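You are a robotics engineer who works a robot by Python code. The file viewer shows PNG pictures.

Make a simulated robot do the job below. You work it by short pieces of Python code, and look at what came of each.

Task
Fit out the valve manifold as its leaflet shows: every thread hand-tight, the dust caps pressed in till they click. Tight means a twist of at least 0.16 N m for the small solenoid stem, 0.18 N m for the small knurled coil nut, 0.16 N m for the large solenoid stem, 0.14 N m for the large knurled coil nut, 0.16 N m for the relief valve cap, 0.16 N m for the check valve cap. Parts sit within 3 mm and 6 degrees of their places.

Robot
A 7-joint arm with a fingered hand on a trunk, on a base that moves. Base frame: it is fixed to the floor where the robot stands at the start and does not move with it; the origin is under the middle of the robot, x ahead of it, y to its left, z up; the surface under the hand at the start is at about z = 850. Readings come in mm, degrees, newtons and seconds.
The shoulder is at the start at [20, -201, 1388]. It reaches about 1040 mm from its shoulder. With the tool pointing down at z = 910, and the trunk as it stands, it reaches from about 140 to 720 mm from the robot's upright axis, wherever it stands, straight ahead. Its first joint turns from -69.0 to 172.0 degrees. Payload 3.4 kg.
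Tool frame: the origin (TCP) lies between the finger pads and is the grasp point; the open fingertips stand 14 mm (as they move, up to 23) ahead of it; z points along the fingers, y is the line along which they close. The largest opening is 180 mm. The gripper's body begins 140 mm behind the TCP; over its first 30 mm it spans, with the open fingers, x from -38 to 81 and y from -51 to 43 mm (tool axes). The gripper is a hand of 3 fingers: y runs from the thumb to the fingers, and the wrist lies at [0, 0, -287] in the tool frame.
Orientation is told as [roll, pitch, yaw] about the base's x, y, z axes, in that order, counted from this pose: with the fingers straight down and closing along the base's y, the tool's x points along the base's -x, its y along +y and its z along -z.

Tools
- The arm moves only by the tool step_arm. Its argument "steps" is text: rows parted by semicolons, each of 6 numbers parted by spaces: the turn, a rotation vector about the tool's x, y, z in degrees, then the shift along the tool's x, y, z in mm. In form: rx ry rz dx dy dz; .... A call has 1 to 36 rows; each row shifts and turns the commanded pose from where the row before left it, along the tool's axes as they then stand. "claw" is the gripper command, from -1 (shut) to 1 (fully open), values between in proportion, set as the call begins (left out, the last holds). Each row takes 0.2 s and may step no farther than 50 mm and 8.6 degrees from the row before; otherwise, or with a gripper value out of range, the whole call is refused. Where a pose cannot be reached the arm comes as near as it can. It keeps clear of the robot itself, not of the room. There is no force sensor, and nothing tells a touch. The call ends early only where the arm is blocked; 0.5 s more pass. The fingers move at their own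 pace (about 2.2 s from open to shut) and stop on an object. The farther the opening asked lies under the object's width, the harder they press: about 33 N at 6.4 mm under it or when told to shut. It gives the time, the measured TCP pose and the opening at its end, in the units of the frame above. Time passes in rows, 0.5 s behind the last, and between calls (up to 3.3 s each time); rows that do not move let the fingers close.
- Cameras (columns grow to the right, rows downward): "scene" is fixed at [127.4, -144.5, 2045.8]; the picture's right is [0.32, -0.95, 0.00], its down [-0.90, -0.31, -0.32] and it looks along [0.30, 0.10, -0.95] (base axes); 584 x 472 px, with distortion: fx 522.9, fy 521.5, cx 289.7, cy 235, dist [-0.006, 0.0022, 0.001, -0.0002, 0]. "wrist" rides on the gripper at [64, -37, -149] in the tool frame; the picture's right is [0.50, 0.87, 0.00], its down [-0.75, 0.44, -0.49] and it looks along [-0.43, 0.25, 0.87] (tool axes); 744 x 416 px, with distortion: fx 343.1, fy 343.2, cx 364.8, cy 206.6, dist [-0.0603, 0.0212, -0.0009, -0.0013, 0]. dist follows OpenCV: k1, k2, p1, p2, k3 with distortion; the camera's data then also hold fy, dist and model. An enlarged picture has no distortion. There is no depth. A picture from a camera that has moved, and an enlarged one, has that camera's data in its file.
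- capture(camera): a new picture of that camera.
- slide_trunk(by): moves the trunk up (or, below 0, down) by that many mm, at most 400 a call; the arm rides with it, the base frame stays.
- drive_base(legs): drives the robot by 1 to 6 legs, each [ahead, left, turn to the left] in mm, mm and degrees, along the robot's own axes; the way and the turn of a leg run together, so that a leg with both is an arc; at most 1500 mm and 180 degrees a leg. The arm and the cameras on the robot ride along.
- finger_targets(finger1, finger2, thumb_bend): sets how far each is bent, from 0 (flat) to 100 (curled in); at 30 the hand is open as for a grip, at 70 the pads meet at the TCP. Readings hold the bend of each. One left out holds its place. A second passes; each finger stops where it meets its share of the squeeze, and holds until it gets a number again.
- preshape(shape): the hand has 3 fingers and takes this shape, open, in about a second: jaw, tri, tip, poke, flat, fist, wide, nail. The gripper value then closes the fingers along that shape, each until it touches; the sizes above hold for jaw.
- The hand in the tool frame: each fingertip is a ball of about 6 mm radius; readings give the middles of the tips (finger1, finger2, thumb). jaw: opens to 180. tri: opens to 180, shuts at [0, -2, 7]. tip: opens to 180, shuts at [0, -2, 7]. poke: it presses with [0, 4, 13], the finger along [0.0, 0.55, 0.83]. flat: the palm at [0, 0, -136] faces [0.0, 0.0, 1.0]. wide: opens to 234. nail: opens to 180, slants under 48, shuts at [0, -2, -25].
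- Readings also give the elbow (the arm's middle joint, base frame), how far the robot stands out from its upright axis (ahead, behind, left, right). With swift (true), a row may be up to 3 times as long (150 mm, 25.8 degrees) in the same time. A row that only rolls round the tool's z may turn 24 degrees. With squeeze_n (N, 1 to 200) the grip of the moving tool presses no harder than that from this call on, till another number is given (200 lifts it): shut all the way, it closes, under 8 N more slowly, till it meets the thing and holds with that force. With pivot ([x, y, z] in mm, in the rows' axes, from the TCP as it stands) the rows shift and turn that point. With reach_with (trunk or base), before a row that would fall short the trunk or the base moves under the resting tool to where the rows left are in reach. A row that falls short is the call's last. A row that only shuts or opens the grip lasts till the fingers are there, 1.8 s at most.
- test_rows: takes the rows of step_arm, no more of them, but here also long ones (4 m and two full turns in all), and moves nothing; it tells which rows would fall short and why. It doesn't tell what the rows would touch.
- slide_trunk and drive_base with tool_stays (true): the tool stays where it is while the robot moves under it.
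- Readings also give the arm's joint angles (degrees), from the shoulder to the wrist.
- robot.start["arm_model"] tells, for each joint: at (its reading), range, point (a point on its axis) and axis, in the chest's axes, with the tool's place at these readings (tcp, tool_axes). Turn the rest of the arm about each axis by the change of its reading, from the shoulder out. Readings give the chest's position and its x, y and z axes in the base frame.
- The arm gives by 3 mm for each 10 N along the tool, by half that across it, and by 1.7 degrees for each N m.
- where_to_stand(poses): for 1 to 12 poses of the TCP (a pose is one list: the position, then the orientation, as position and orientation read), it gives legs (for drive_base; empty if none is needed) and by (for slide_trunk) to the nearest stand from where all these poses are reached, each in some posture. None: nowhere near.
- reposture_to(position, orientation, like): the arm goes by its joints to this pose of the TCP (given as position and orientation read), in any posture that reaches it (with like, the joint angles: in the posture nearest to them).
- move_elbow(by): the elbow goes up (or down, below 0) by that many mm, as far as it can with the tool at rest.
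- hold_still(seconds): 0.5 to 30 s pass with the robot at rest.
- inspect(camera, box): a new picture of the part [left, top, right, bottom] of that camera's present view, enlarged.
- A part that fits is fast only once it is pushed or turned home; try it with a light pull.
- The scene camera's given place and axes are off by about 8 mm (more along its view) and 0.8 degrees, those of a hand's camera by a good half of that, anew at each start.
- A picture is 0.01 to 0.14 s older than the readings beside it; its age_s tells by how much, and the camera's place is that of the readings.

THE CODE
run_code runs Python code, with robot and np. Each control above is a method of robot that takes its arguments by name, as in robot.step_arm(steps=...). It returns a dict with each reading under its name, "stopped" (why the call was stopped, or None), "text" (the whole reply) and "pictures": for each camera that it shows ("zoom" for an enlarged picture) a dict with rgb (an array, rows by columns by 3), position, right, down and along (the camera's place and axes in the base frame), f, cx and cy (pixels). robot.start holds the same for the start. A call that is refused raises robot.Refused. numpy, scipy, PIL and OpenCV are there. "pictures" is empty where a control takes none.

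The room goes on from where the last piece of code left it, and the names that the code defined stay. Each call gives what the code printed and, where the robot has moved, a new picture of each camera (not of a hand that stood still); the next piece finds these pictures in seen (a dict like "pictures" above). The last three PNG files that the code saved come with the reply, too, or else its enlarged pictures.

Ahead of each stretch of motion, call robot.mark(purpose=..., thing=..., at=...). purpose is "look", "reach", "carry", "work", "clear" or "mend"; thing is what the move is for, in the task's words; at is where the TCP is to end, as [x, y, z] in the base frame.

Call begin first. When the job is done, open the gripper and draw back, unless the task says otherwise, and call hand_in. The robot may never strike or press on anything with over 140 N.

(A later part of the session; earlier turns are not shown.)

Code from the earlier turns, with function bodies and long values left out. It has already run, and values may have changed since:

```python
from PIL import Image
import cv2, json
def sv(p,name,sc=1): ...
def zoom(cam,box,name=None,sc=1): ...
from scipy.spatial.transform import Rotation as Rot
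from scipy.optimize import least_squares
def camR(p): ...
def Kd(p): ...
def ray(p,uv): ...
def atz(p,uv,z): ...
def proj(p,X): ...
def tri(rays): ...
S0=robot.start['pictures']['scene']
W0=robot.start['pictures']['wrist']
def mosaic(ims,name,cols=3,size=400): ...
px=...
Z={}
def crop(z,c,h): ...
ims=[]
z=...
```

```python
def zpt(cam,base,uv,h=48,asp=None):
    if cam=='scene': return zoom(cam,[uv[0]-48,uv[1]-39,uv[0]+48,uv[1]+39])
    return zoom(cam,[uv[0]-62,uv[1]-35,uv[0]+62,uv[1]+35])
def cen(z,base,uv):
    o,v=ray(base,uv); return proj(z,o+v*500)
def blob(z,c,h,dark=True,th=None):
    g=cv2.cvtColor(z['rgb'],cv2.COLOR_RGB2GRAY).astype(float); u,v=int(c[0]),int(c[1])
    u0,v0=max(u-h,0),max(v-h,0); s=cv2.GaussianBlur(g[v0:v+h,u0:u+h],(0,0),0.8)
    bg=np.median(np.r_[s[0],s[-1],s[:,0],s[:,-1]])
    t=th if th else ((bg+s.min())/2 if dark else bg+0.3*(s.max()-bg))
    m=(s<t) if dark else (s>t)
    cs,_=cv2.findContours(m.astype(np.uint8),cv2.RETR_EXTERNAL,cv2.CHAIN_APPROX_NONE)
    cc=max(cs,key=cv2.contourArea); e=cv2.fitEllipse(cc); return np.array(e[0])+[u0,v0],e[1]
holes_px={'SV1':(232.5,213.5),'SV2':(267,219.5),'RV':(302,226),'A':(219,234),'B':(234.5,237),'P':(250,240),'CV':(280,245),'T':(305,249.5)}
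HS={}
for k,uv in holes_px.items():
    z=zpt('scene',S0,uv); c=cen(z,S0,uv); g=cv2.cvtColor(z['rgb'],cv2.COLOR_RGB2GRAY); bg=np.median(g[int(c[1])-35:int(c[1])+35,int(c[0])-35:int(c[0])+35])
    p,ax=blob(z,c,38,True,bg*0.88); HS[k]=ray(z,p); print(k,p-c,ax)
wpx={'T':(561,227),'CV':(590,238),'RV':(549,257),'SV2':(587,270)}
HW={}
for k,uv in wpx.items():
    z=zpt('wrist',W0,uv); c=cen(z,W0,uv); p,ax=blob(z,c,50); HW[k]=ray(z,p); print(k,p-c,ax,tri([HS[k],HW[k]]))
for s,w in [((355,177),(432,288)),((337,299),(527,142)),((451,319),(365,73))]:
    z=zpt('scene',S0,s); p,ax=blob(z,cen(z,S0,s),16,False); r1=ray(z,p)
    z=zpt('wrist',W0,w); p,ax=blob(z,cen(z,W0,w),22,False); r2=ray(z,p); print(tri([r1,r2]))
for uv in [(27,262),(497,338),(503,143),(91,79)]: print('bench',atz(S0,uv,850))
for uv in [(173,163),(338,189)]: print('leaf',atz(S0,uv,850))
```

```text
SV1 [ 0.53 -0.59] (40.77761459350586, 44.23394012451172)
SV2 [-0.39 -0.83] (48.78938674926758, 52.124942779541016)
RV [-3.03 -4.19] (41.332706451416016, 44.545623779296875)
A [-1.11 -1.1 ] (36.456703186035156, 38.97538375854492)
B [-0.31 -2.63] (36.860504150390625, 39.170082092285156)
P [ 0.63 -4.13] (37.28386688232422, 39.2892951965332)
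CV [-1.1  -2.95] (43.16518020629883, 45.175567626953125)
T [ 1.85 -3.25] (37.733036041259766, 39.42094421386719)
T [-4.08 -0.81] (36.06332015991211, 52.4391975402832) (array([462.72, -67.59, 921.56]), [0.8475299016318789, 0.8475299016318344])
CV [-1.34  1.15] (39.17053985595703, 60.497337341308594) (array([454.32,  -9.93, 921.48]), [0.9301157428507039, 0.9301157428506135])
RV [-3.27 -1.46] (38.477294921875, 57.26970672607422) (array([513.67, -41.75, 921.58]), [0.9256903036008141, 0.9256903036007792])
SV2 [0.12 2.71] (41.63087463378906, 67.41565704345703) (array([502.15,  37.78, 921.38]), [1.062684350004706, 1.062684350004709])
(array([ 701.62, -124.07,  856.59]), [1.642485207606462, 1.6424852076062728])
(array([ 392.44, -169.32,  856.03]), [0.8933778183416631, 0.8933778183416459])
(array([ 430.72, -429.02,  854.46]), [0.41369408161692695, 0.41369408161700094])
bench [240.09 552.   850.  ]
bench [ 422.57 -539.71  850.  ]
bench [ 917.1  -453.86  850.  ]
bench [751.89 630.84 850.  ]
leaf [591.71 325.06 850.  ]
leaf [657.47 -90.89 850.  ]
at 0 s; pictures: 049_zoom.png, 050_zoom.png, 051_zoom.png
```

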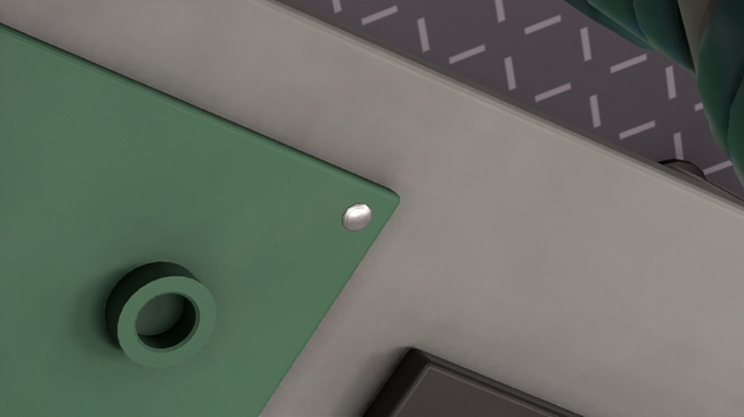

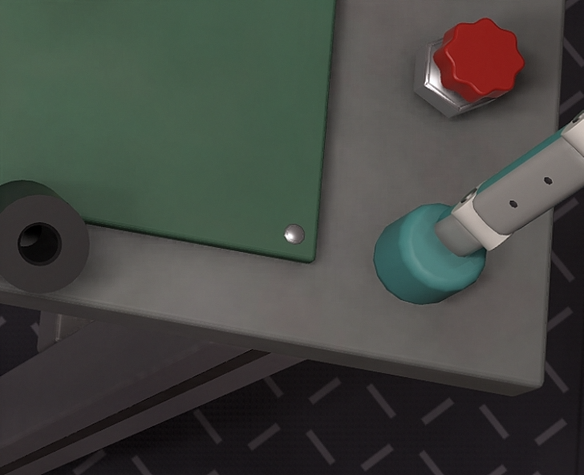

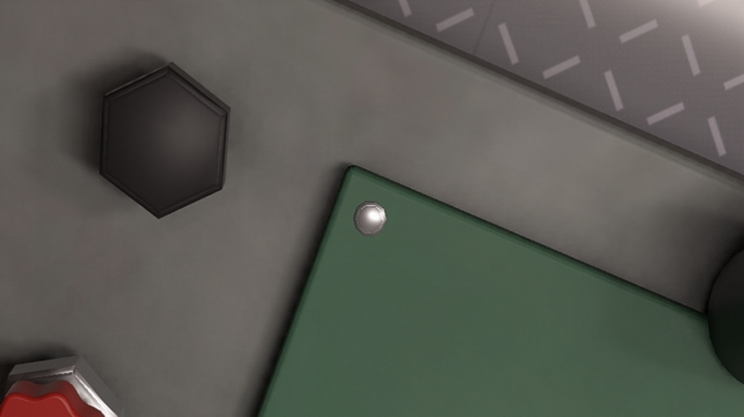

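```python
H={}
for k,(o,v) in HS.items():
    H[k]=o+v*(921.5-o[2])/v[2]; print(k,H[k])
d=H['A']-H['T']; print(np.degrees(np.arctan2(d[1],d[0]))-90)
print(atz(W0,(329,61),865))
for i,j in enumerate(zip(robot.start['arm_model']['point'],robot.start['arm_model']['axis'],robot.start['arm_model']['range'])): print(i,j)
def pose(x,y,z,yaw=0): return [float(x),float(y),float(z),0,0,float(yaw)]
for nm,P in {'ball':[pose(338,308,870),pose(454,-10,940)],'poppet':[pose(622,430,870),pose(513,-42,940)],'left':[pose(338,308,870),pose(622,430,870),pose(642,591,870),pose(733,405,870),pose(513,-42,940)],'right':[pose(765,-201,870),pose(748,-379,870),pose(430,-490,870),pose(490,120,1000)]}.items():
    print(nm,robot.where_to_stand(poses=P)['text'])
```

```text
SV1 [489.37 117.3  921.5 ]
SV2 [500.99  37.68 921.5 ]
RV [512.72 -41.78 921.5 ]
A [432.9  129.25 921.5 ]
B [438.15  93.36 921.5 ]
P [443.38  57.55 921.5 ]
CV [453.35 -10.05 921.5 ]
T [461.86 -67.67 921.5 ]
8.3663453223636
[ 439.93 -479.77  865.  ]
0 ([17.5, -117.9, 1.3], [0.0, -1.0, 0.0059], [-66.0, 170.0])
1 ([17.5, -192.8, 1.7], [-0.9561, 0.0017, 0.293], [-23.0, 147.0])
2 ([31.9, -297.0, 49.3], [0.1248, -0.9024, 0.4124], [-147.0, 147.0])
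3 ([97.3, -537.0, 157.5], [0.0439, 0.4203, 0.9063], [2.0, 144.0])
4 ([215.3, -536.5, 151.5], [0.9543, 0.2509, -0.1626], [-164.0, 164.0])
5 ([428.8, -411.7, 111.5], [-0.2561, 0.9666, -0.0117], [-115.0, 115.0])
6 ([429.0, -412.3, 56.5], [0.0044, -0.0109, -0.9999], [-172.0, 172.0])
ball legs: [[0.0, 75.0, 0.0]]
by: 0.0
poppet legs: [[225.0, 150.0, 0.0]]
by: -200.0
left legs: [[150.0, 375.0, 0.0], [0.0, 0.0, 15.0]]
by: 0.0
right legs: [[225.0, 0.0, 0.0]]
by: 0.0
at 0 s; pictures: scene, wrist
```

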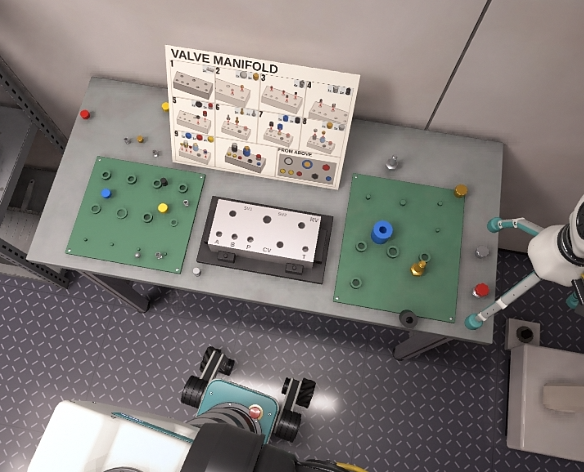

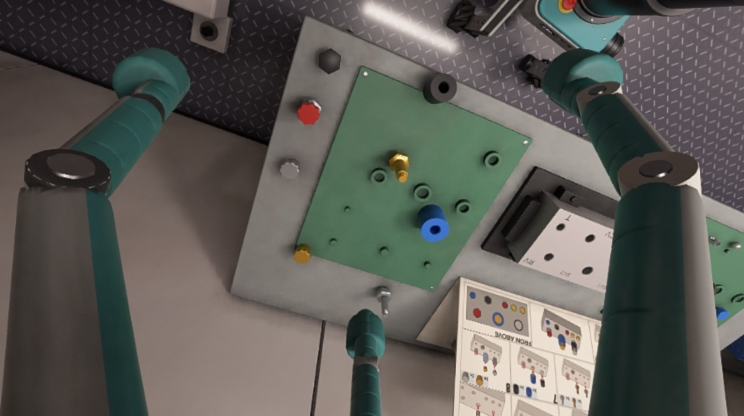

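```python
zoom('scene',[0,240,330,472],'a.png',2)
zoom('scene',[260,240,584,472],'b.png',2)
for nm,uv,z in [('wheelL',(217,350),50),('wheelR',(305,381),50),('wheelL out',(183,392),80),('wheelR out',(295,440),80),('footL tip',(145,313),0),('footL',(158,289),0),('footR tip',(398,358),0),('shelf',(60,288),0),('box',(510,320),0),('box2',(508,450),100)]:
    print(nm,atz(S0,uv,z))
# leaflet top: same width as the bottom
bl,br=atz(S0,(173,163),852),atz(S0,(338,189),852); w=np.linalg.norm(bl-br)
for z in range(1000,1200,20):
    a,b=atz(S0,(165,45),z),atz(S0,(360,75),z); print(z,a,b,np.linalg.norm(a-b)-w)
```

```text
wheelL [238.03 180.91  50.  ]
wheelR [ 237.57 -166.45   50.  ]
wheelL out [ 58.08 237.83  80.  ]
wheelR out [  34.88 -195.58   80.  ]
footL tip [283.11 508.92   0.  ]
footL [388.24 498.82   0.  ]
footR tip [ 435.5 -477.1    0. ]
shelf [266.07 871.09   0.  ]
box [ 717.74 -854.71    0.  ]
box2 [ 241.69 -901.7   100.  ]
1000 [ 817.89  406.96 1000.  ] [ 886.98  -60.73 1000.  ] 52.348150701205554
1020 [ 804.69  396.41 1020.  ] [ 872.46  -62.33 1020.  ] 43.30696752727914
1040 [ 791.48  385.87 1040.  ] [ 857.93  -63.93 1040.  ] 34.26578435335284
1060 [ 778.28  375.32 1060.  ] [ 843.4   -65.54 1060.  ] 25.224601179426315
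1080 [ 765.07  364.77 1080.  ] [ 828.88  -67.14 1080.  ] 16.18341800549996
1100 [ 751.87  354.23 1100.  ] [ 814.35  -68.74 1100.  ] 7.142234831573546
1120 [ 738.66  343.68 1120.  ] [ 799.82  -70.34 1120.  ] -1.89894834235281
1140 [ 725.46  333.14 1140.  ] [ 785.3   -71.94 1140.  ] -10.94013151627928
1160 [ 712.25  322.59 1160.  ] [ 770.77  -73.55 1160.  ] -19.981314690205693
1180 [ 699.05  312.04 1180.  ] [ 756.25  -75.15 1180.  ] -29.02249786413205
at 0 s; pictures: a.png, b.png
```

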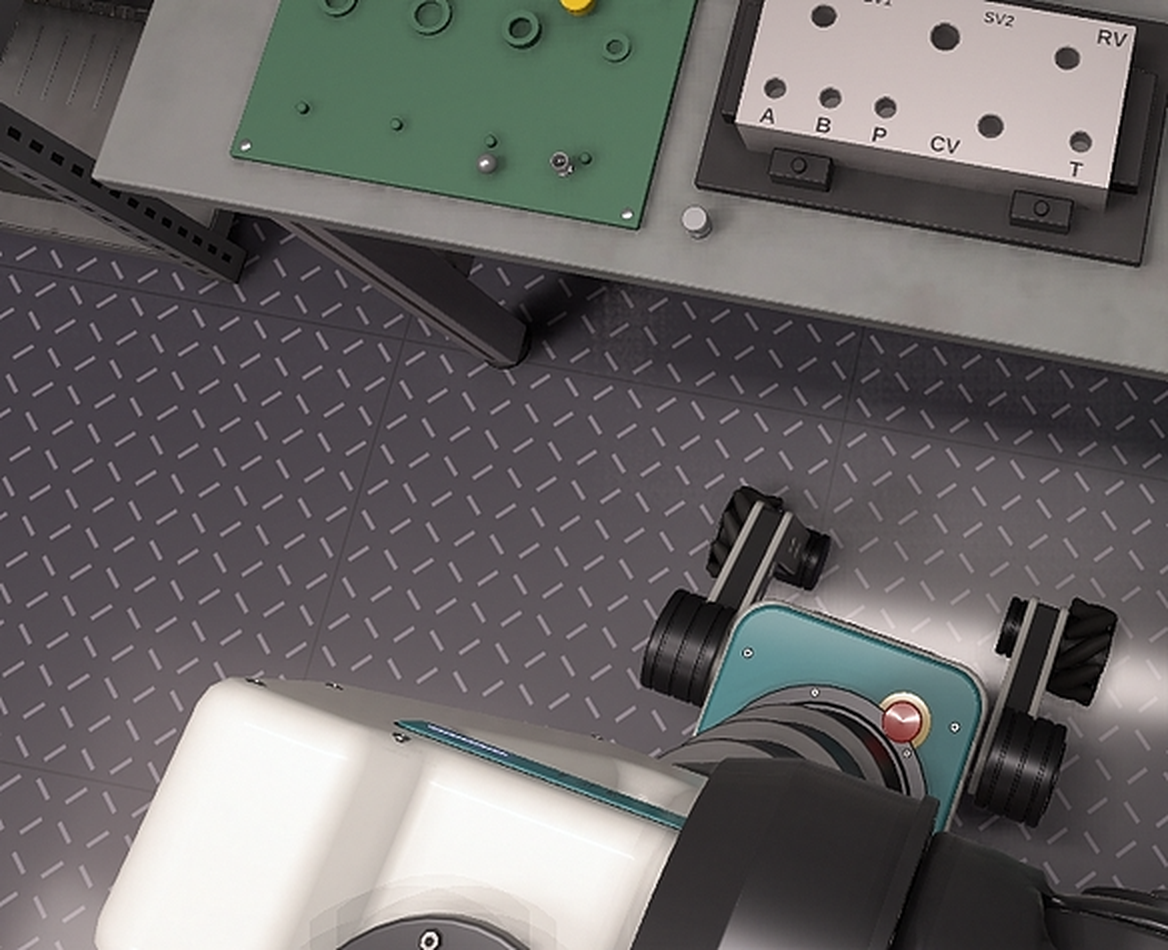

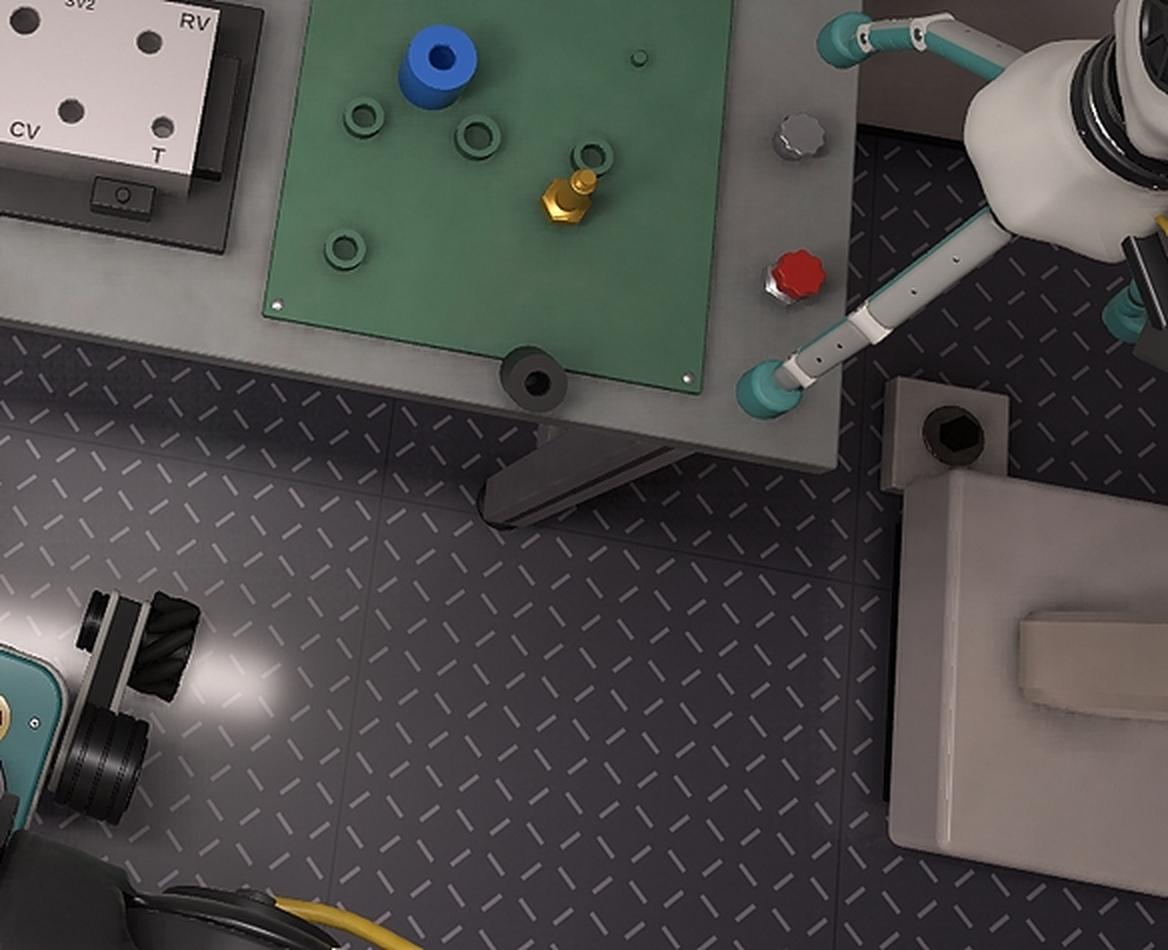

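```python
import os,pickle,glob
TILES=[]
for v in range(70,340,60):
    for u in range(50,500,76):
        TILES.append(zoom('scene',[u,v,u+96,v+78]))
pickle.dump((S0,W0,Z,TILES),open('ref.pkl','wb'))
R0=np.diag([-1.,1,-1])
def Rori(o): return Rot.from_euler('xyz',o,degrees=True).as_matrix()@R0
def Ryaw(y): return Rori([0,0,y])
# nominal camera mount
Rt=Rori(robot.start['orientation']); pt=np.array(robot.start['position'])
print(Rt.T@(W0['position']-pt)); print(np.round(Rt.T@camR(W0).T,4))
az=np.radians(-30); 
def mount(tilt):
    t=np.radians(tilt); rad=np.array([np.cos(az),np.sin(az),0]); al=-rad*np.sin(t)+np.array([0,0,np.cos(t)]); ri=np.array([.5,np.sqrt(3)/2,0]); return np.array([ri,np.cross(al,ri),al]).T
with np.printoptions(precision=4): print(Rt.T@camR(W0).T); print(mount(29.5))
am=robot.start['arm_model']
def fk(q,upto=7):
    R=np.eye(3);t=np.zeros(3);P=[]
    for i in range(7):
        a=np.array(am['axis'][i]);a=a/np.linalg.norm(a);p=np.array(am['point'][i]);P.append(R@p+t)
        Ri=Rot.from_rotvec(a*np.radians(q[i]-am['at'][i])).as_matrix()
        t=R@(p-Ri@p)+t;R=R@Ri
    return R@np.array(am['tcp'])+t,R@np.array(am['tool_axes']).T,P
lo=np.array([r[0] for r in am['range']]);hi=np.array([r[1] for r in am['range']])
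def ik(p,R,stand,q0,cz=1387.5):
    Rc=Rot.from_euler('z',stand[2],degrees=True).as_matrix(); pc=Rc.T@(np.array(p)-[stand[0],stand[1],cz]); Rr=Rc.T@R
    def f(q):
        a,B,_=fk(q); return np.r_[a-pc,300*Rot.from_matrix(B@Rr.T).as_rotvec(),0.02*(q-q0)]
    s=least_squares(f,np.clip(q0,lo+1,hi-1),bounds=(lo,hi)); return s.x,np.linalg.norm(s.fun[:6]),Rc@fk(s.x)[2][3]+[stand[0],stand[1],cz]
q=np.array(am['at'])
for nm,p,y in [('over',(528,-22,1205),15),('ball up',(338,308,950),40),('ball',(338,308,866),40),('CV',(453,-10,935),40),('poppet',(622,430,875),40),('RV',(513,-42,935),40),('spr1',(609,460,875),40),('sspool',(347,159,875),40),('SV1',(489,117,935),40)]:
    q,e,el=ik(p,Ryaw(y),(0,280,15),q); print(nm,q.round(0),round(e,1),el.round(0))
Image.fromarray(TILES[0]['rgb']).save('a.png')
```

```text
[  64.79  -37.41 -146.69]
[[ 0.5  -0.75 -0.43]
 [ 0.87  0.43  0.25]
 [-0.   -0.49  0.87]]
[[ 0.4994 -0.7533 -0.4281]
 [ 0.8663  0.434   0.2471]
 [-0.0003 -0.4942  0.8693]]
[[ 0.5    -0.7538 -0.4265]
 [ 0.866   0.4352  0.2462]
 [ 0.     -0.4924  0.8704]]
over [-17. 114.  12.  98. -68.  81. 103.] 0.0 [ 232. -218. 1537.]
ball up [-66. 147.  39. 124. -91.  42. 147.] 51.8 [ 421.   -6. 1504.]
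ball [-66. 147.  28. 122. -95.  30. 144.] 104.9 [ 421.  -10. 1500.]
CV [-48. 115.   6. 108. -84.  43.  92.] 0.0 [ 294. -201. 1479.]
poppet [-66. 147.  31.  96. -61.  29. 102.] 195.3 [ 421.   -9. 1501.]
RV [-51. 119.   5.  96. -70.  41.  77.] 0.0 [ 314. -183. 1483.]
spr1 [-66. 147.  33.  97. -63.  29. 105.] 210.4 [ 421.   -8. 1501.]
sspool [ -66.  147.   16.  122. -107.   27.  150.] 24.3 [ 420.  -16. 1496.]
SV1 [-64. 132.  24. 104. -80.  42. 106.] 0.0 [ 383. -103. 1482.]
at 0 s; pictures: a.png
```

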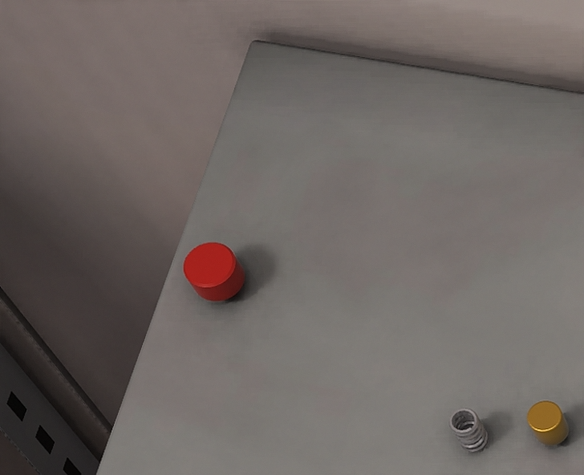

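```python
def ikz(p,R,stand,q0,ez,cz=1387.5):
    Rc=Rot.from_euler('z',stand[2],degrees=True).as_matrix(); pc=Rc.T@(np.array(p)-[stand[0],stand[1],cz]); Rr=Rc.T@R
    def f(q):
        a,B,P=fk(q); return np.r_[a-pc,300*Rot.from_matrix(B@Rr.T).as_rotvec(),0.05*(P[3][2]+cz-ez)]
    s=least_squares(f,np.clip(q0,lo+1,hi-1),bounds=(lo,hi)); return s.x,np.linalg.norm(s.fun[:6]),Rc@fk(s.x)[2][3]+[stand[0],stand[1],cz]
for ez in (1380,1280):
  q=np.array([70,45,-50,100,-60,80,60.]); print(ez)
  for nm,p,y in [('start',(528,-22,1205),15),('ball up',(338,308,950),40),('ball',(338,308,866),40),('CV',(453,-10,935),40),('poppet',(622,430,875),40),('RV',(513,-42,935),40),('spr1',(609,460,875),40),('sspool',(347,159,875),40),('SV1',(489,117,935),40)]:
    q,e,el=ikz(p,Ryaw(y),(0,280,15),q,ez); print(nm,q.round(0),round(e,1),el.round(0))
def rows_str(rows): return '; '.join(' '.join('%.3f'%a for a in r) for r in rows)
def rel(p0,Ra,p1,Rb): return np.r_[np.degrees(Rot.from_matrix(Ra.T@Rb).as_rotvec()),Ra.T@(np.array(p1,float)-p0)]
pp=[pt,np.array([450,-200,1100.]),np.array([450,-100,1000.]),np.array([400,0,950.]),np.array([340,100,950.]),np.array([340,200,950.])]
print(robot.test_rows(steps=rows_str([rel(pp[i],Rt,pp[i+1],Rt) for i in range(len(pp)-1)]))['text'])
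```

```text
1380
start [ 74.  78. -56.  97. -91. 108. 108.] 0.0 [ 264. -234. 1380.]
ball up [  90.   35. -116.  119. -102.   67.  152.] 0.0 [ 439.   -3. 1380.]
ball [  92.   25. -131.  112. -106.   52.  157.] 0.0 [ 451.   56. 1380.]
CV [  93.   83. -120.  108.  -98.   64.   92.] 0.0 [ 238. -248. 1380.]
poppet [  90.    3. -147.   48.  -44.   51.   93.] 0.1 [ 439.  197. 1365.]
RV [  92.   79. -118.   95.  -92.   64.   81.] 0.0 [ 259. -237. 1380.]
spr1 [  90.   -1. -147.   46.  -43.   52.   95.] 0.1 [ 433.  219. 1361.]
sspool [  92.   53. -134.  121. -113.   54.  140.] 0.0 [ 384. -122. 1380.]
SV1 [  91.   63. -117.  104.  -96.   64.  107.] 0.0 [ 345. -169. 1380.]
1280
start [ 56.  74. -32.  97. -96. 115. 107.] 0.2 [ 274. -225. 1345.]
ball up [  70.   40.  -92.  120. -111.   85.  146.] 0.0 [ 411.  -39. 1280.]
ball [  72.   36. -106.  112. -115.   71.  148.] 0.0 [ 419.  -16. 1280.]
CV [   1.   74.  -15.  108. -109.   82.   87.] 0.0 [ 194. -249. 1280.]
poppet [ 74.  11. -98.  45. -93.  71. 100.] 0.0 [ 433.  151. 1280.]
RV [  16.   73.  -26.   96. -107.   82.   78.] 0.0 [ 221. -239. 1280.]
spr1 [ 74.   8. -99.  43. -92.  71. 102.] 0.0 [ 429.  175. 1280.]
sspool [  56.   63.  -90.  122. -119.   73.  128.] 0.0 [ 315. -177. 1280.]
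SV1 [  51.   64.  -66.  105. -108.   82.  103.] 0.0 [ 306. -184. 1280.]
would fall short: row 2, 3, 4, 5 (row 2: joint 1, 2 at its end (1 is at the shoulder); short by 25.0 mm and 0.0 degrees; another posture of the arm reaches the last pose; with reach_with the robot looks for a place from which the rows are in reach)
fingertips at the last pose, as now bent (base frame): [[256.0, 249.0, 943.0], [422.0, 249.0, 943.0], [339.0, 105.0, 943.0]]
at 0 s; pictures: scene, wrist
```

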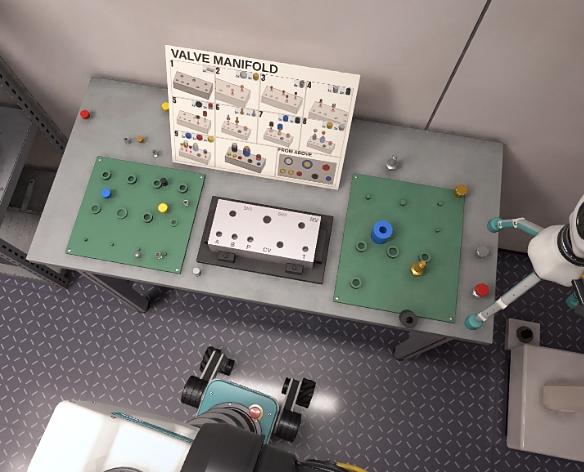

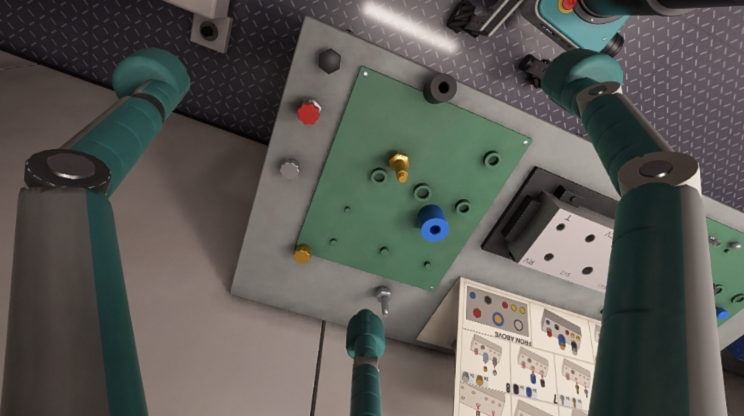

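```python
def fkw(q,stand,cz=1387.5):
    Rc=Rot.from_euler('z',stand[2],degrees=True).as_matrix(); a,B,P=fk(q); o=np.array([stand[0],stand[1],cz]); return Rc@a+o,Rc@B,Rc@P[3]+o,Rc@P[5]+o
qs=np.array(am['at'])
for p,y,ez in [((338,308,980),40,1280),((430,60,1080),40,1280),((400,120,1060),40,1260)]:
    qe,e,el=ikz(p,Ryaw(y),(0,280,15),np.array([60,50,-70,110,-110,85,120.]),ez); print(p,qe.round(0),e)
    for s in np.linspace(0,1,9):
        a,B,el,w=fkw(qs+(qe-qs)*s,(0,280,15)); print('  ',a.round(0),B[:,2],el.round(0),w.round(0))
```

```text
(338, 308, 980) [  69.   40.  -86.  121. -109.   90.  146.] 1.8312028757132542e-13
   [ 523.   -9. 1212.] [ 0.01 -0.01 -1.  ] [ 233. -214. 1545.] [ 521.   -7. 1499.]
   [ 491.  -43. 1161.] [-0.04  0.04 -1.  ] [ 204. -247. 1492.] [ 501.  -53. 1447.]
   [ 460.  -34. 1103.] [-0.09  0.1  -0.99] [ 193. -264. 1430.] [ 485.  -63. 1387.]
   [ 434.   10. 1050.] [-0.14  0.16 -0.98] [ 202. -263. 1367.] [ 475.  -36. 1331.]
   [ 412.   77. 1012.] [-0.19  0.19 -0.96] [ 228. -244. 1312.] [ 466.   21. 1288.]
   [391. 151. 990.] [-0.21  0.19 -0.96] [ 269. -209. 1272.] [ 452.   97. 1265.]
   [370. 221. 981.] [-0.2   0.15 -0.97] [ 318. -161. 1252.] [ 426.  179. 1259.]
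   [350. 274. 979.] [-0.13  0.08 -0.99] [ 367. -104. 1255.] [ 387.  252. 1263.]
   [338. 308. 980.] [ 0.  0. -1.] [ 410.  -42. 1280.] [ 338.  308. 1267.]
(430, 60, 1080) [  24.   71.  -17.  121. -101.  105.  101.] 7.166629831543151e-12
   [ 523.   -9. 1212.] [ 0.01 -0.01 -1.  ] [ 233. -214. 1545.] [ 521.   -7. 1499.]
   [ 500.  -29. 1193.] [-0.02 -0.01 -1.  ] [ 217. -234. 1516.] [ 505.  -26. 1480.]
   [ 480.  -39. 1173.] [-0.04 -0.01 -1.  ] [ 205. -250. 1484.] [ 490.  -37. 1460.]
   [ 463.  -39. 1151.] [-0.05 -0.   -1.  ] [ 198. -260. 1449.] [ 478.  -38. 1438.]
   [ 449.  -32. 1131.] [-0.06  0.   -1.  ] [ 196. -265. 1413.] [ 467.  -32. 1417.]
   [ 439.  -17. 1112.] [-0.06  0.   -1.  ] [ 200. -264. 1376.] [ 457.  -18. 1399.]
   [ 433.    4. 1097.] [-0.05  0.   -1.  ] [ 208. -258. 1341.] [ 448.    3. 1384.]
   [ 430.   30. 1086.] [-0.03  0.   -1.  ] [ 222. -246. 1309.] [ 440.   29. 1373.]
   [ 430.   60. 1080.] [ 0.  0. -1.] [ 240. -229. 1280.] [ 430.   60. 1367.]
(400, 120, 1060) [  34.   65.  -31.  126. -104.  105.  113.] 1.1338639394444062e-13
   [ 523.   -9. 1212.] [ 0.01 -0.01 -1.  ] [ 233. -214. 1545.] [ 521.   -7. 1499.]
   [ 494.  -32. 1186.] [-0.03 -0.01 -1.  ] [ 214. -237. 1512.] [ 502.  -29. 1474.]
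   [ 468.  -39. 1159.] [-0.06 -0.   -1.  ] [ 201. -254. 1474.] [ 484.  -38. 1445.]
   [ 445.  -33. 1131.] [-0.08  0.01 -1.  ] [ 195. -263. 1434.] [ 469.  -35. 1417.]
   [ 428.  -15. 1106.] [-0.1   0.02 -0.99] [ 197. -265. 1392.] [ 456.  -20. 1391.]
   [ 415.   11. 1085.] [-0.1   0.02 -0.99] [ 207. -260. 1352.] [ 444.    6. 1370.]
   [ 407.   43. 1070.] [-0.09  0.01 -1.  ] [ 223. -247. 1316.] [ 432.   39. 1356.]
   [ 402.   81. 1061.] [-0.06  0.01 -1.  ] [ 245. -228. 1284.] [ 418.   78. 1348.]
   [ 400.  120. 1060.] [ 0.  0. -1.] [ 273. -202. 1260.] [ 400.  120. 1347.]
at 0 s; pictures: none, as the robot has not moved
```

```python
LOG=[]
def show(r,keys=('clock','position','orientation','gripper_width','fingertips','joint angles','stopped')):
    print(' | '.join('%s: %s'%(k,r.get(k)) for k in keys))
robot.mark(purpose='reach',thing='check valve ball',at=[338,308,865])
r=robot.drive_base(legs=[[25,278,15]]); print(r['text']); LOG.append(r); last=r
```

```text
clock: 2.6
position: [518.6, -27.4, 1205.1]
orientation: [0.1, 0.1, 14.8]
gripper_width: 179.6
shape: jaw
bend: [30.0, 30.0, 30.0]
fingertips: [[83.6, 47.9, 7.0], [-83.3, 47.9, 7.3], [0.4, -96.1, 7.1]]
joint angles: [-17.2, 115.3, 13.0, 100.2, -67.4, 80.5, 105.0]
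elbow: [224.8, -225.1, 1543.2]
trunk travel left (down, up): [-494.0, 48.0]
robot x, y, heading: [-9.5, 275.0, 14.9]
stands out: [527.0, 285.0, 253.0, 632.0]
chest position: [-6.4, 269.9, 1388.4]
chest axes: [[0.9669, 0.2552, -0.0032], [-0.2552, 0.9669, 0.0055], [0.0045, -0.0045, 1.0]]
at 3 s; pictures: scene, wrist
```

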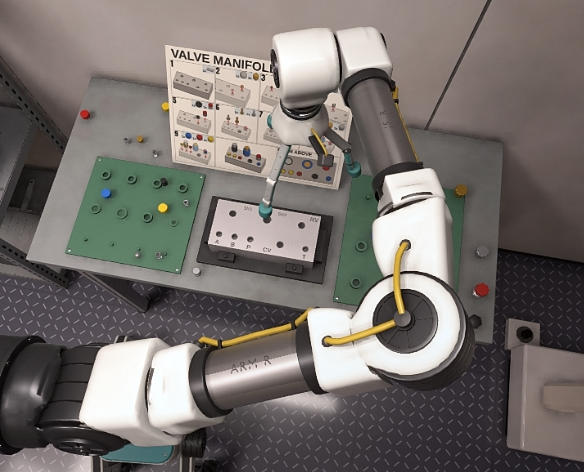

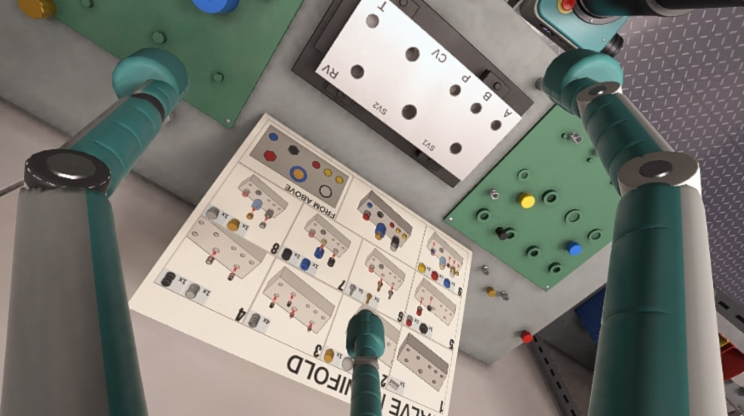

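```python
from scipy.ndimage import map_coordinates, gaussian_filter
def tool(r): return np.array(r['position'],float),Rori(r['orientation'])
p,R=tool(last); w=seen['wrist']; print(R.T@(w['position']-p)); 
with np.printoptions(precision=4): print(R.T@camR(w).T)
def zat(cam,base,X,h=None):
    uv=proj(base,X)
    if cam=='scene': hw,hh,W,Hh=48,39,584,472
    else: hw,hh,W,Hh=62,35,744,416
    if h: hw,hh=int(hw*h),int(hh*h)
    u=int(np.clip(uv[0],hw,W-hw)); v=int(np.clip(uv[1],hh,Hh-hh))
    return zoom(cam,[u-hw,v-hh,u+hw,v+hh])
def backz(p,uvs,z):
    K,d=Kd(p); x=cv2.undistortPoints(np.array(uvs,float).reshape(-1,1,2),K,d).reshape(-1,2)
    v=np.c_[x,np.ones(len(x))]@camR(p); o=np.array(p['position'],float); return o+v*((z-o[2])/v[:,2:3])
def circ_fit(P,r=None,c0=None,sc=0.1):
    c0=P.mean(0) if c0 is None else np.array(c0[:2])
    if r is None:
        s=least_squares(lambda x:np.linalg.norm(P-x[:2],axis=1)-x[2],np.r_[c0,np.linalg.norm(P-c0,axis=1).mean()],loss='cauchy',f_scale=sc); return s.x[:2],s.x[2],s.fun
    s=least_squares(lambda x:np.linalg.norm(P-x,axis=1)-r,c0,loss='cauchy',f_scale=sc); return s.x,r,s.fun
def hole_fit(z,X,r0,search=4,fixr=False):
    # outer rim of the chamfer: first departure from the bright top, coming from outside
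    g=gaussian_filter(z['rgb'].astype(float).mean(2),0.7); X=np.array(X,float).copy()
    for it in range(3):
        s=search if it==0 else 1.6
        th=np.radians(np.arange(0,360,4)); rr=np.arange(r0+s,r0-s,-0.04); pts=[]
        for t in th:
            P=X+np.c_[rr*np.cos(t),rr*np.sin(t),0*rr]; uv=proj(z,P)
            if uv.min()<1 or uv[:,0].max()>g.shape[1]-2 or uv[:,1].max()>g.shape[0]-2: continue
            pr=map_coordinates(g,[uv[:,1],uv[:,0]],order=1); bg=np.median(pr[:12])
            if bg<110: continue
            i=np.nonzero(pr<bg*0.9)[0]
            if len(i)==0 or i[0]<8: continue
            i=i[0]; d=-np.gradient(pr); a=max(i-5,1); j=a+np.argmax(d[a:i+6]); pts.append(P[j,:2])
        if len(pts)<12: return None
        c,r,res=circ_fit(np.array(pts),r0 if fixr else None,X); X[:2]=c; r0=r
    return X,r,float(np.mean(np.abs(res)<0.15)),len(pts)
HR={'SV1':8.3,'SV2':9.8,'RV':8.3,'CV':8.3,'A':7.3,'B':7.3,'P':7.3,'T':7.3}
VIEWS=[]
def ncoord(z,X):
    x=camR(z)@(X-z['position']); return x[:2]/x[2]
def tile_for(X):
    best=min(TILES,key=lambda t:np.linalg.norm(proj(t,X)-[292,237])); return best
vs={'cam':'scene','pos':S0['position'],'R':camR(S0),'obs':{}}
for k in H:
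    z=tile_for(H[k]); f=hole_fit(z,H[k],HR[k]); print(k,f); vs['obs'][k]=ncoord(z,f[0])
VIEWS.append(vs)
v={'cam':'wrist','pos':w['position'],'R':camR(w),'obs':{},'tool':tool(last)}
ims=[]
for k in H:
    z=zat('wrist',w,H[k]); ims.append(crop(z,proj(z,H[k]),80)); f=hole_fit(z,H[k],HR[k],7); print(k,f)
    if f: v['obs'][k]=ncoord(z,f[0])
VIEWS.append(v)
mosaic(ims,'a.png',4,300)
```

```text
[  63.65  -34.91 -149.05]
[[ 0.4984 -0.7547 -0.4267]
 [ 0.867   0.4344  0.2444]
 [ 0.0009 -0.4917  0.8708]]
SV1 (array([489.52, 117.23, 921.5 ]), np.float64(8.447845389788284), 0.9444444444444444, 90)
SV2 (array([501.18,  37.65, 921.5 ]), np.float64(9.930621085996757), 0.9444444444444444, 90)
RV (array([512.89, -41.87, 921.5 ]), np.float64(8.44114622815325), 0.9333333333333333, 90)
A (array([432.97, 129.16, 921.5 ]), np.float64(7.362572924789139), 0.9222222222222223, 90)
B (array([438.25,  93.36, 921.5 ]), np.float64(7.365829911054653), 0.9444444444444444, 90)
P (array([443.5 ,  57.55, 921.5 ]), np.float64(7.35544228533589), 0.9444444444444444, 90)
CV (array([453.45, -10.04, 921.5 ]), np.float64(8.451657490765767), 0.9555555555555556, 90)
T (array([461.98, -67.73, 921.5 ]), np.float64(7.363615688134246), 0.9222222222222223, 90)
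SV1 (array([491.38, 118.05, 921.5 ]), np.float64(8.519622933035967), 1.0, 90)
SV2 (array([502.93,  38.09, 921.5 ]), np.float64(10.018558612831786), 0.9777777777777777, 90)
RV (array([514.47, -41.76, 921.5 ]), np.float64(8.51670397386444), 1.0, 90)
A (array([434.59, 130.23, 921.5 ]), np.float64(7.405554260073273), 0.9777777777777777, 90)
B (array([439.74,  94.2 , 921.5 ]), np.float64(7.405128146120459), 0.9888888888888889, 90)
P (array([444.91,  58.25, 921.5 ]), np.float64(7.38964099535113), 1.0, 90)
CV (array([454.72,  -9.65, 921.5 ]), np.float64(8.49925025486468), 0.9888888888888889, 90)
T (array([463.12, -67.56, 921.5 ]), np.float64(7.40215212862158), 1.0, 90)
at 3 s; pictures: a.png
```

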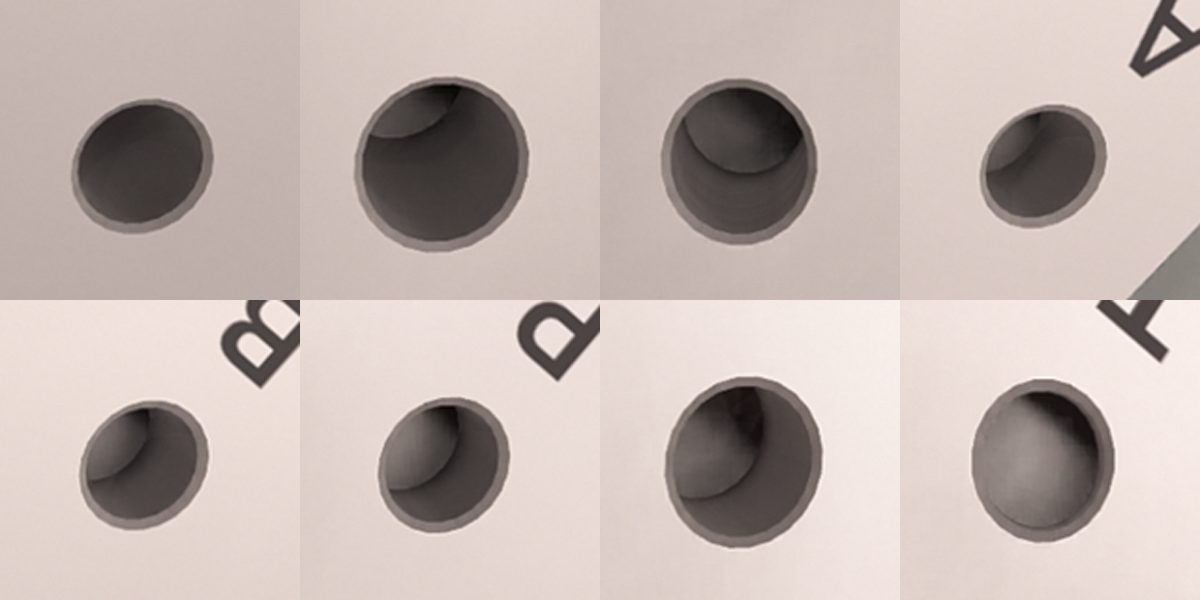

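```python
W1=w; Z1={}
ims=[]
for k in list(px)[:12]:
    X=atz(S0,px[k],865); uv=proj(w,X)
    z=zat('wrist',w,X); Z1[k]=z; ims.append(crop(z,proj(z,X),70))
mosaic(ims,'a.png',4,350)
for k,X in {'bcoil':atz(S0,px['bcoil'],880),'bnut':atz(S0,px['bnut'],870)}.items(): Z1[k]=zat('wrist',w,X)
X=np.array([440,-480,865.]); zc=zat('scene',S0,X); Z['cv']=zc; sv(zc,'b.png')
```

```text
at 3 s; pictures: a.png, b.png
```

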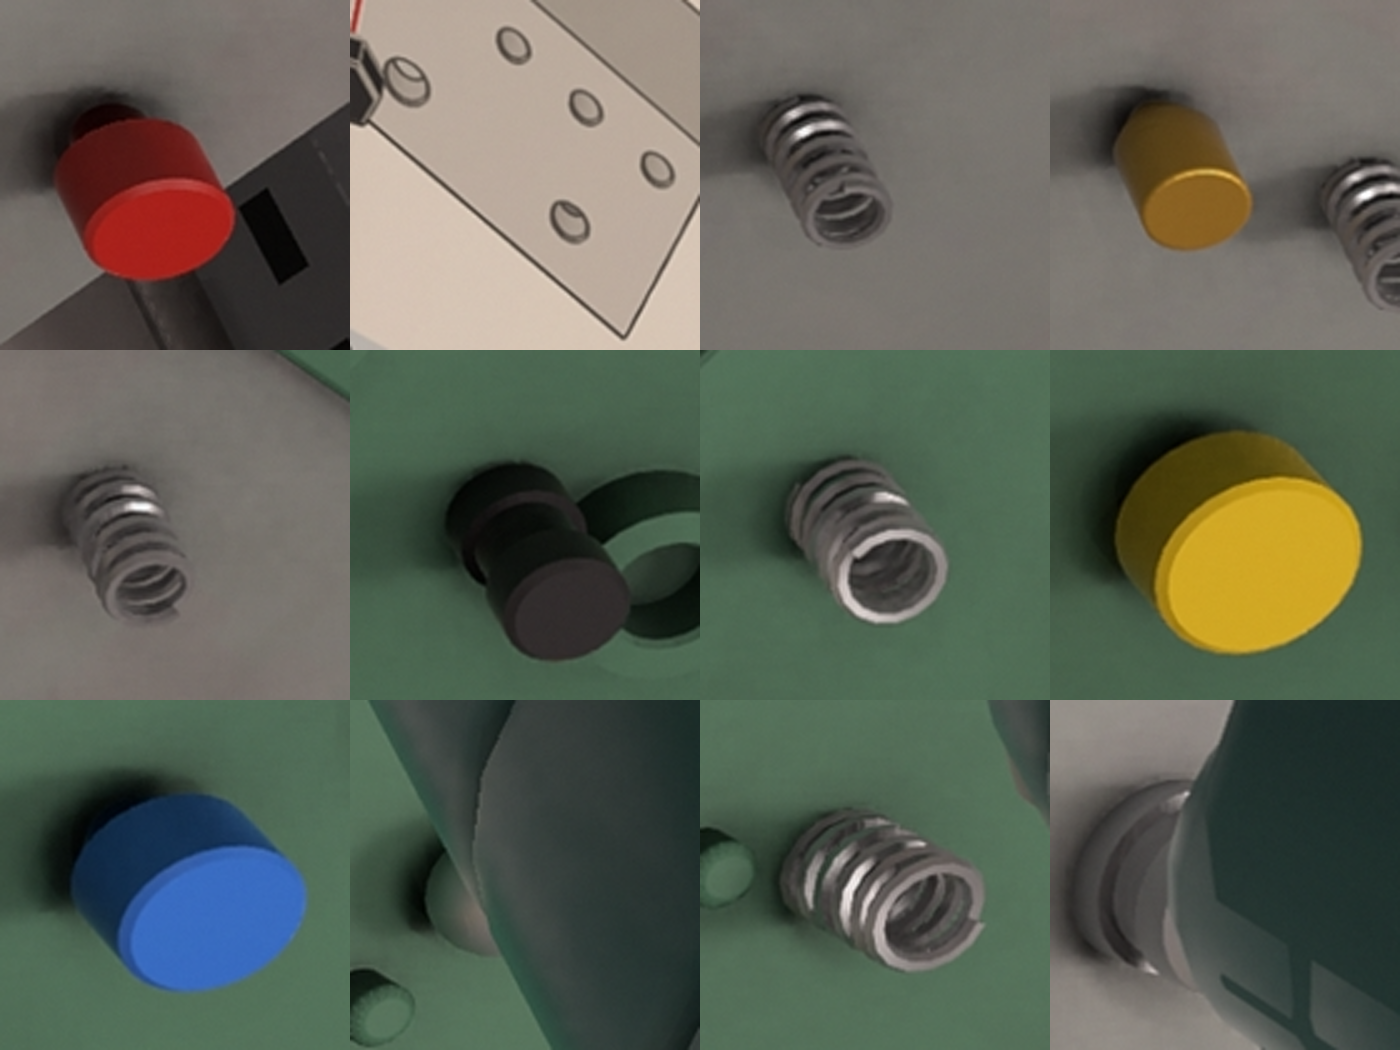

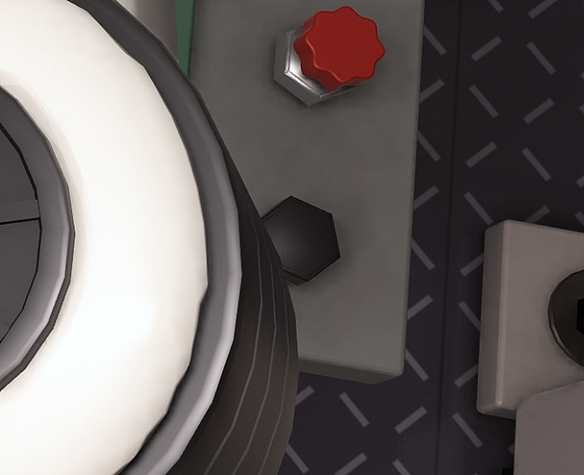

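```python
stand=(-9.5,275,14.9)
pw=(410,95,1020)
qe,e,el=ikz(pw,Ryaw(35),stand,np.array([60,50,-70,110,-110,85,120.]),1290); print(qe.round(0),e,el)
for s in np.linspace(0,1,7):
    a,B,el,w_=fkw(qs+(qe-qs)*s,stand); print('  ',a.round(0),B[:,2],el.round(0))
r=robot.reposture_to(position=list(map(float,pw)),orientation=[0,0,35],like=[float(a) for a in qe]); print(r['text']); last=r; LOG.append(r)
```

```text
[  37.   71.  -43.  121. -105.   94.  113.] 2.0136387160833346e-13 [ 252.3  -224.83 1290.  ]
   [ 513.  -15. 1212.] [ 0.01 -0.01 -1.  ] [ 223. -219. 1545.]
   [ 483.  -49. 1174.] [-0.02 -0.01 -1.  ] [ 198. -247. 1506.]
   [ 455.  -56. 1132.] [-0.05 -0.01 -1.  ] [ 184. -265. 1459.]
   [ 434.  -39. 1091.] [-0.07  0.01 -1.  ] [ 183. -271. 1410.]
   [ 420.   -5. 1057.] [-0.07  0.01 -1.  ] [ 195. -266. 1362.]
   [ 413.   42. 1033.] [-0.05  0.01 -1.  ] [ 219. -251. 1321.]
   [ 410.   95. 1020.] [ 0.  0. -1.] [ 252. -225. 1290.]
clock: 6.0
position: [409.8, 94.9, 1021.0]
orientation: [0.1, -0.1, 35.0]
gripper_width: 179.6
shape: jaw
bend: [30.0, 30.0, 30.0]
fingertips: [[83.6, 47.9, 7.0], [-83.3, 47.9, 7.3], [0.4, -96.1, 7.1]]
joint angles: [37.4, 69.1, -42.1, 122.8, -105.7, 96.5, 115.1]
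elbow: [259.2, -225.1, 1279.9]
trunk travel left (down, up): [-494.0, 48.0]
robot x, y, heading: [-6.8, 275.3, 14.8]
stands out: [458.0, 285.0, 253.0, 642.0]
chest position: [-7.0, 268.4, 1389.0]
chest axes: [[0.9669, 0.2551, -0.0031], [-0.2551, 0.9669, 0.0053], [0.0044, -0.0043, 1.0]]
at 6 s; pictures: scene, wrist
```

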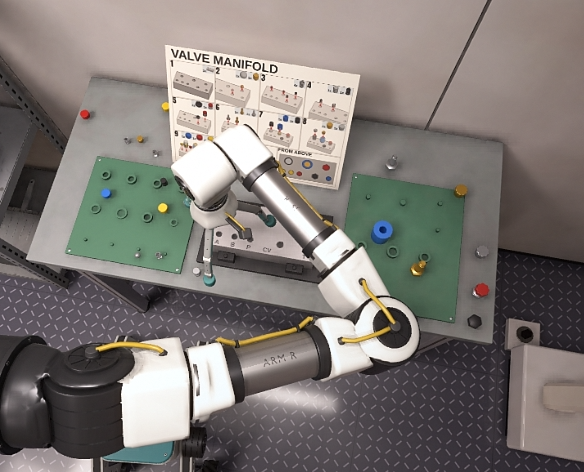

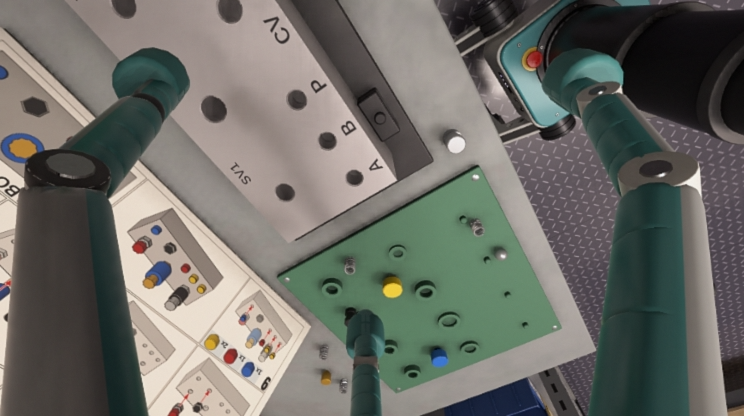

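```python
w=seen['wrist']; W2=w
p,R=tool(last); print(R.T@(w['position']-p))
with np.printoptions(precision=4): print(R.T@camR(w).T)
v={'cam':'wrist','pos':w['position'],'R':camR(w),'obs':{},'tool':tool(last)}
ims=[]
for k in H:
    uv=proj(w,H[k])
    if not(0<uv[0]<744 and 0<uv[1]<416): continue
    z=zat('wrist',w,H[k]); ims.append(crop(z,proj(z,H[k]),120)); f=hole_fit(z,H[k],HR[k],5); print(k,f)
    if f and f[2]>0.7 and f[3]>50: v['obs'][k]=ncoord(z,f[0])
VIEWS.append(v)
mosaic(ims,'a.png',4,300)
Z2={}; ims=[]
for k in ['ball','spr4','sspool','spr3','ycap1','bluecap','poppet','spr2']:
    X=atz(S0,px[k],865); z=zat('wrist',w,X); Z2[k]=z; ims.append(crop(z,proj(z,X),100))
mosaic(ims,'b.png',4,350)
sv(zoom('scene',[160,115,290,295]),'c.png',2)
```

```text
[  64.11  -36.22 -147.78]
[[ 0.5016 -0.7535 -0.425 ]
 [ 0.8652  0.4361  0.2479]
 [-0.0015 -0.4919  0.8707]]
SV1 (array([490.34, 116.53, 921.5 ]), np.float64(8.543883838010496), 0.825, 80)
SV2 (array([502.  ,  36.46, 921.5 ]), np.float64(10.045967225876291), 0.8333333333333334, 90)
RV (array([513.66, -43.57, 921.5 ]), np.float64(8.549155267402696), 1.0, 22)
A (array([433.36, 128.62, 921.5 ]), np.float64(7.429991731768512), 1.0, 90)
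B (array([438.61,  92.62, 921.5 ]), np.float64(7.435647328882891), 0.9111111111111111, 90)
P (array([443.85,  56.55, 921.5 ]), np.float64(7.426062185057085), 0.8666666666666667, 90)
CV (array([453.79, -11.46, 921.5 ]), np.float64(8.526560320695742), 0.9180327868852459, 61)
at 6 s; pictures: a.png, b.png, c.png
```

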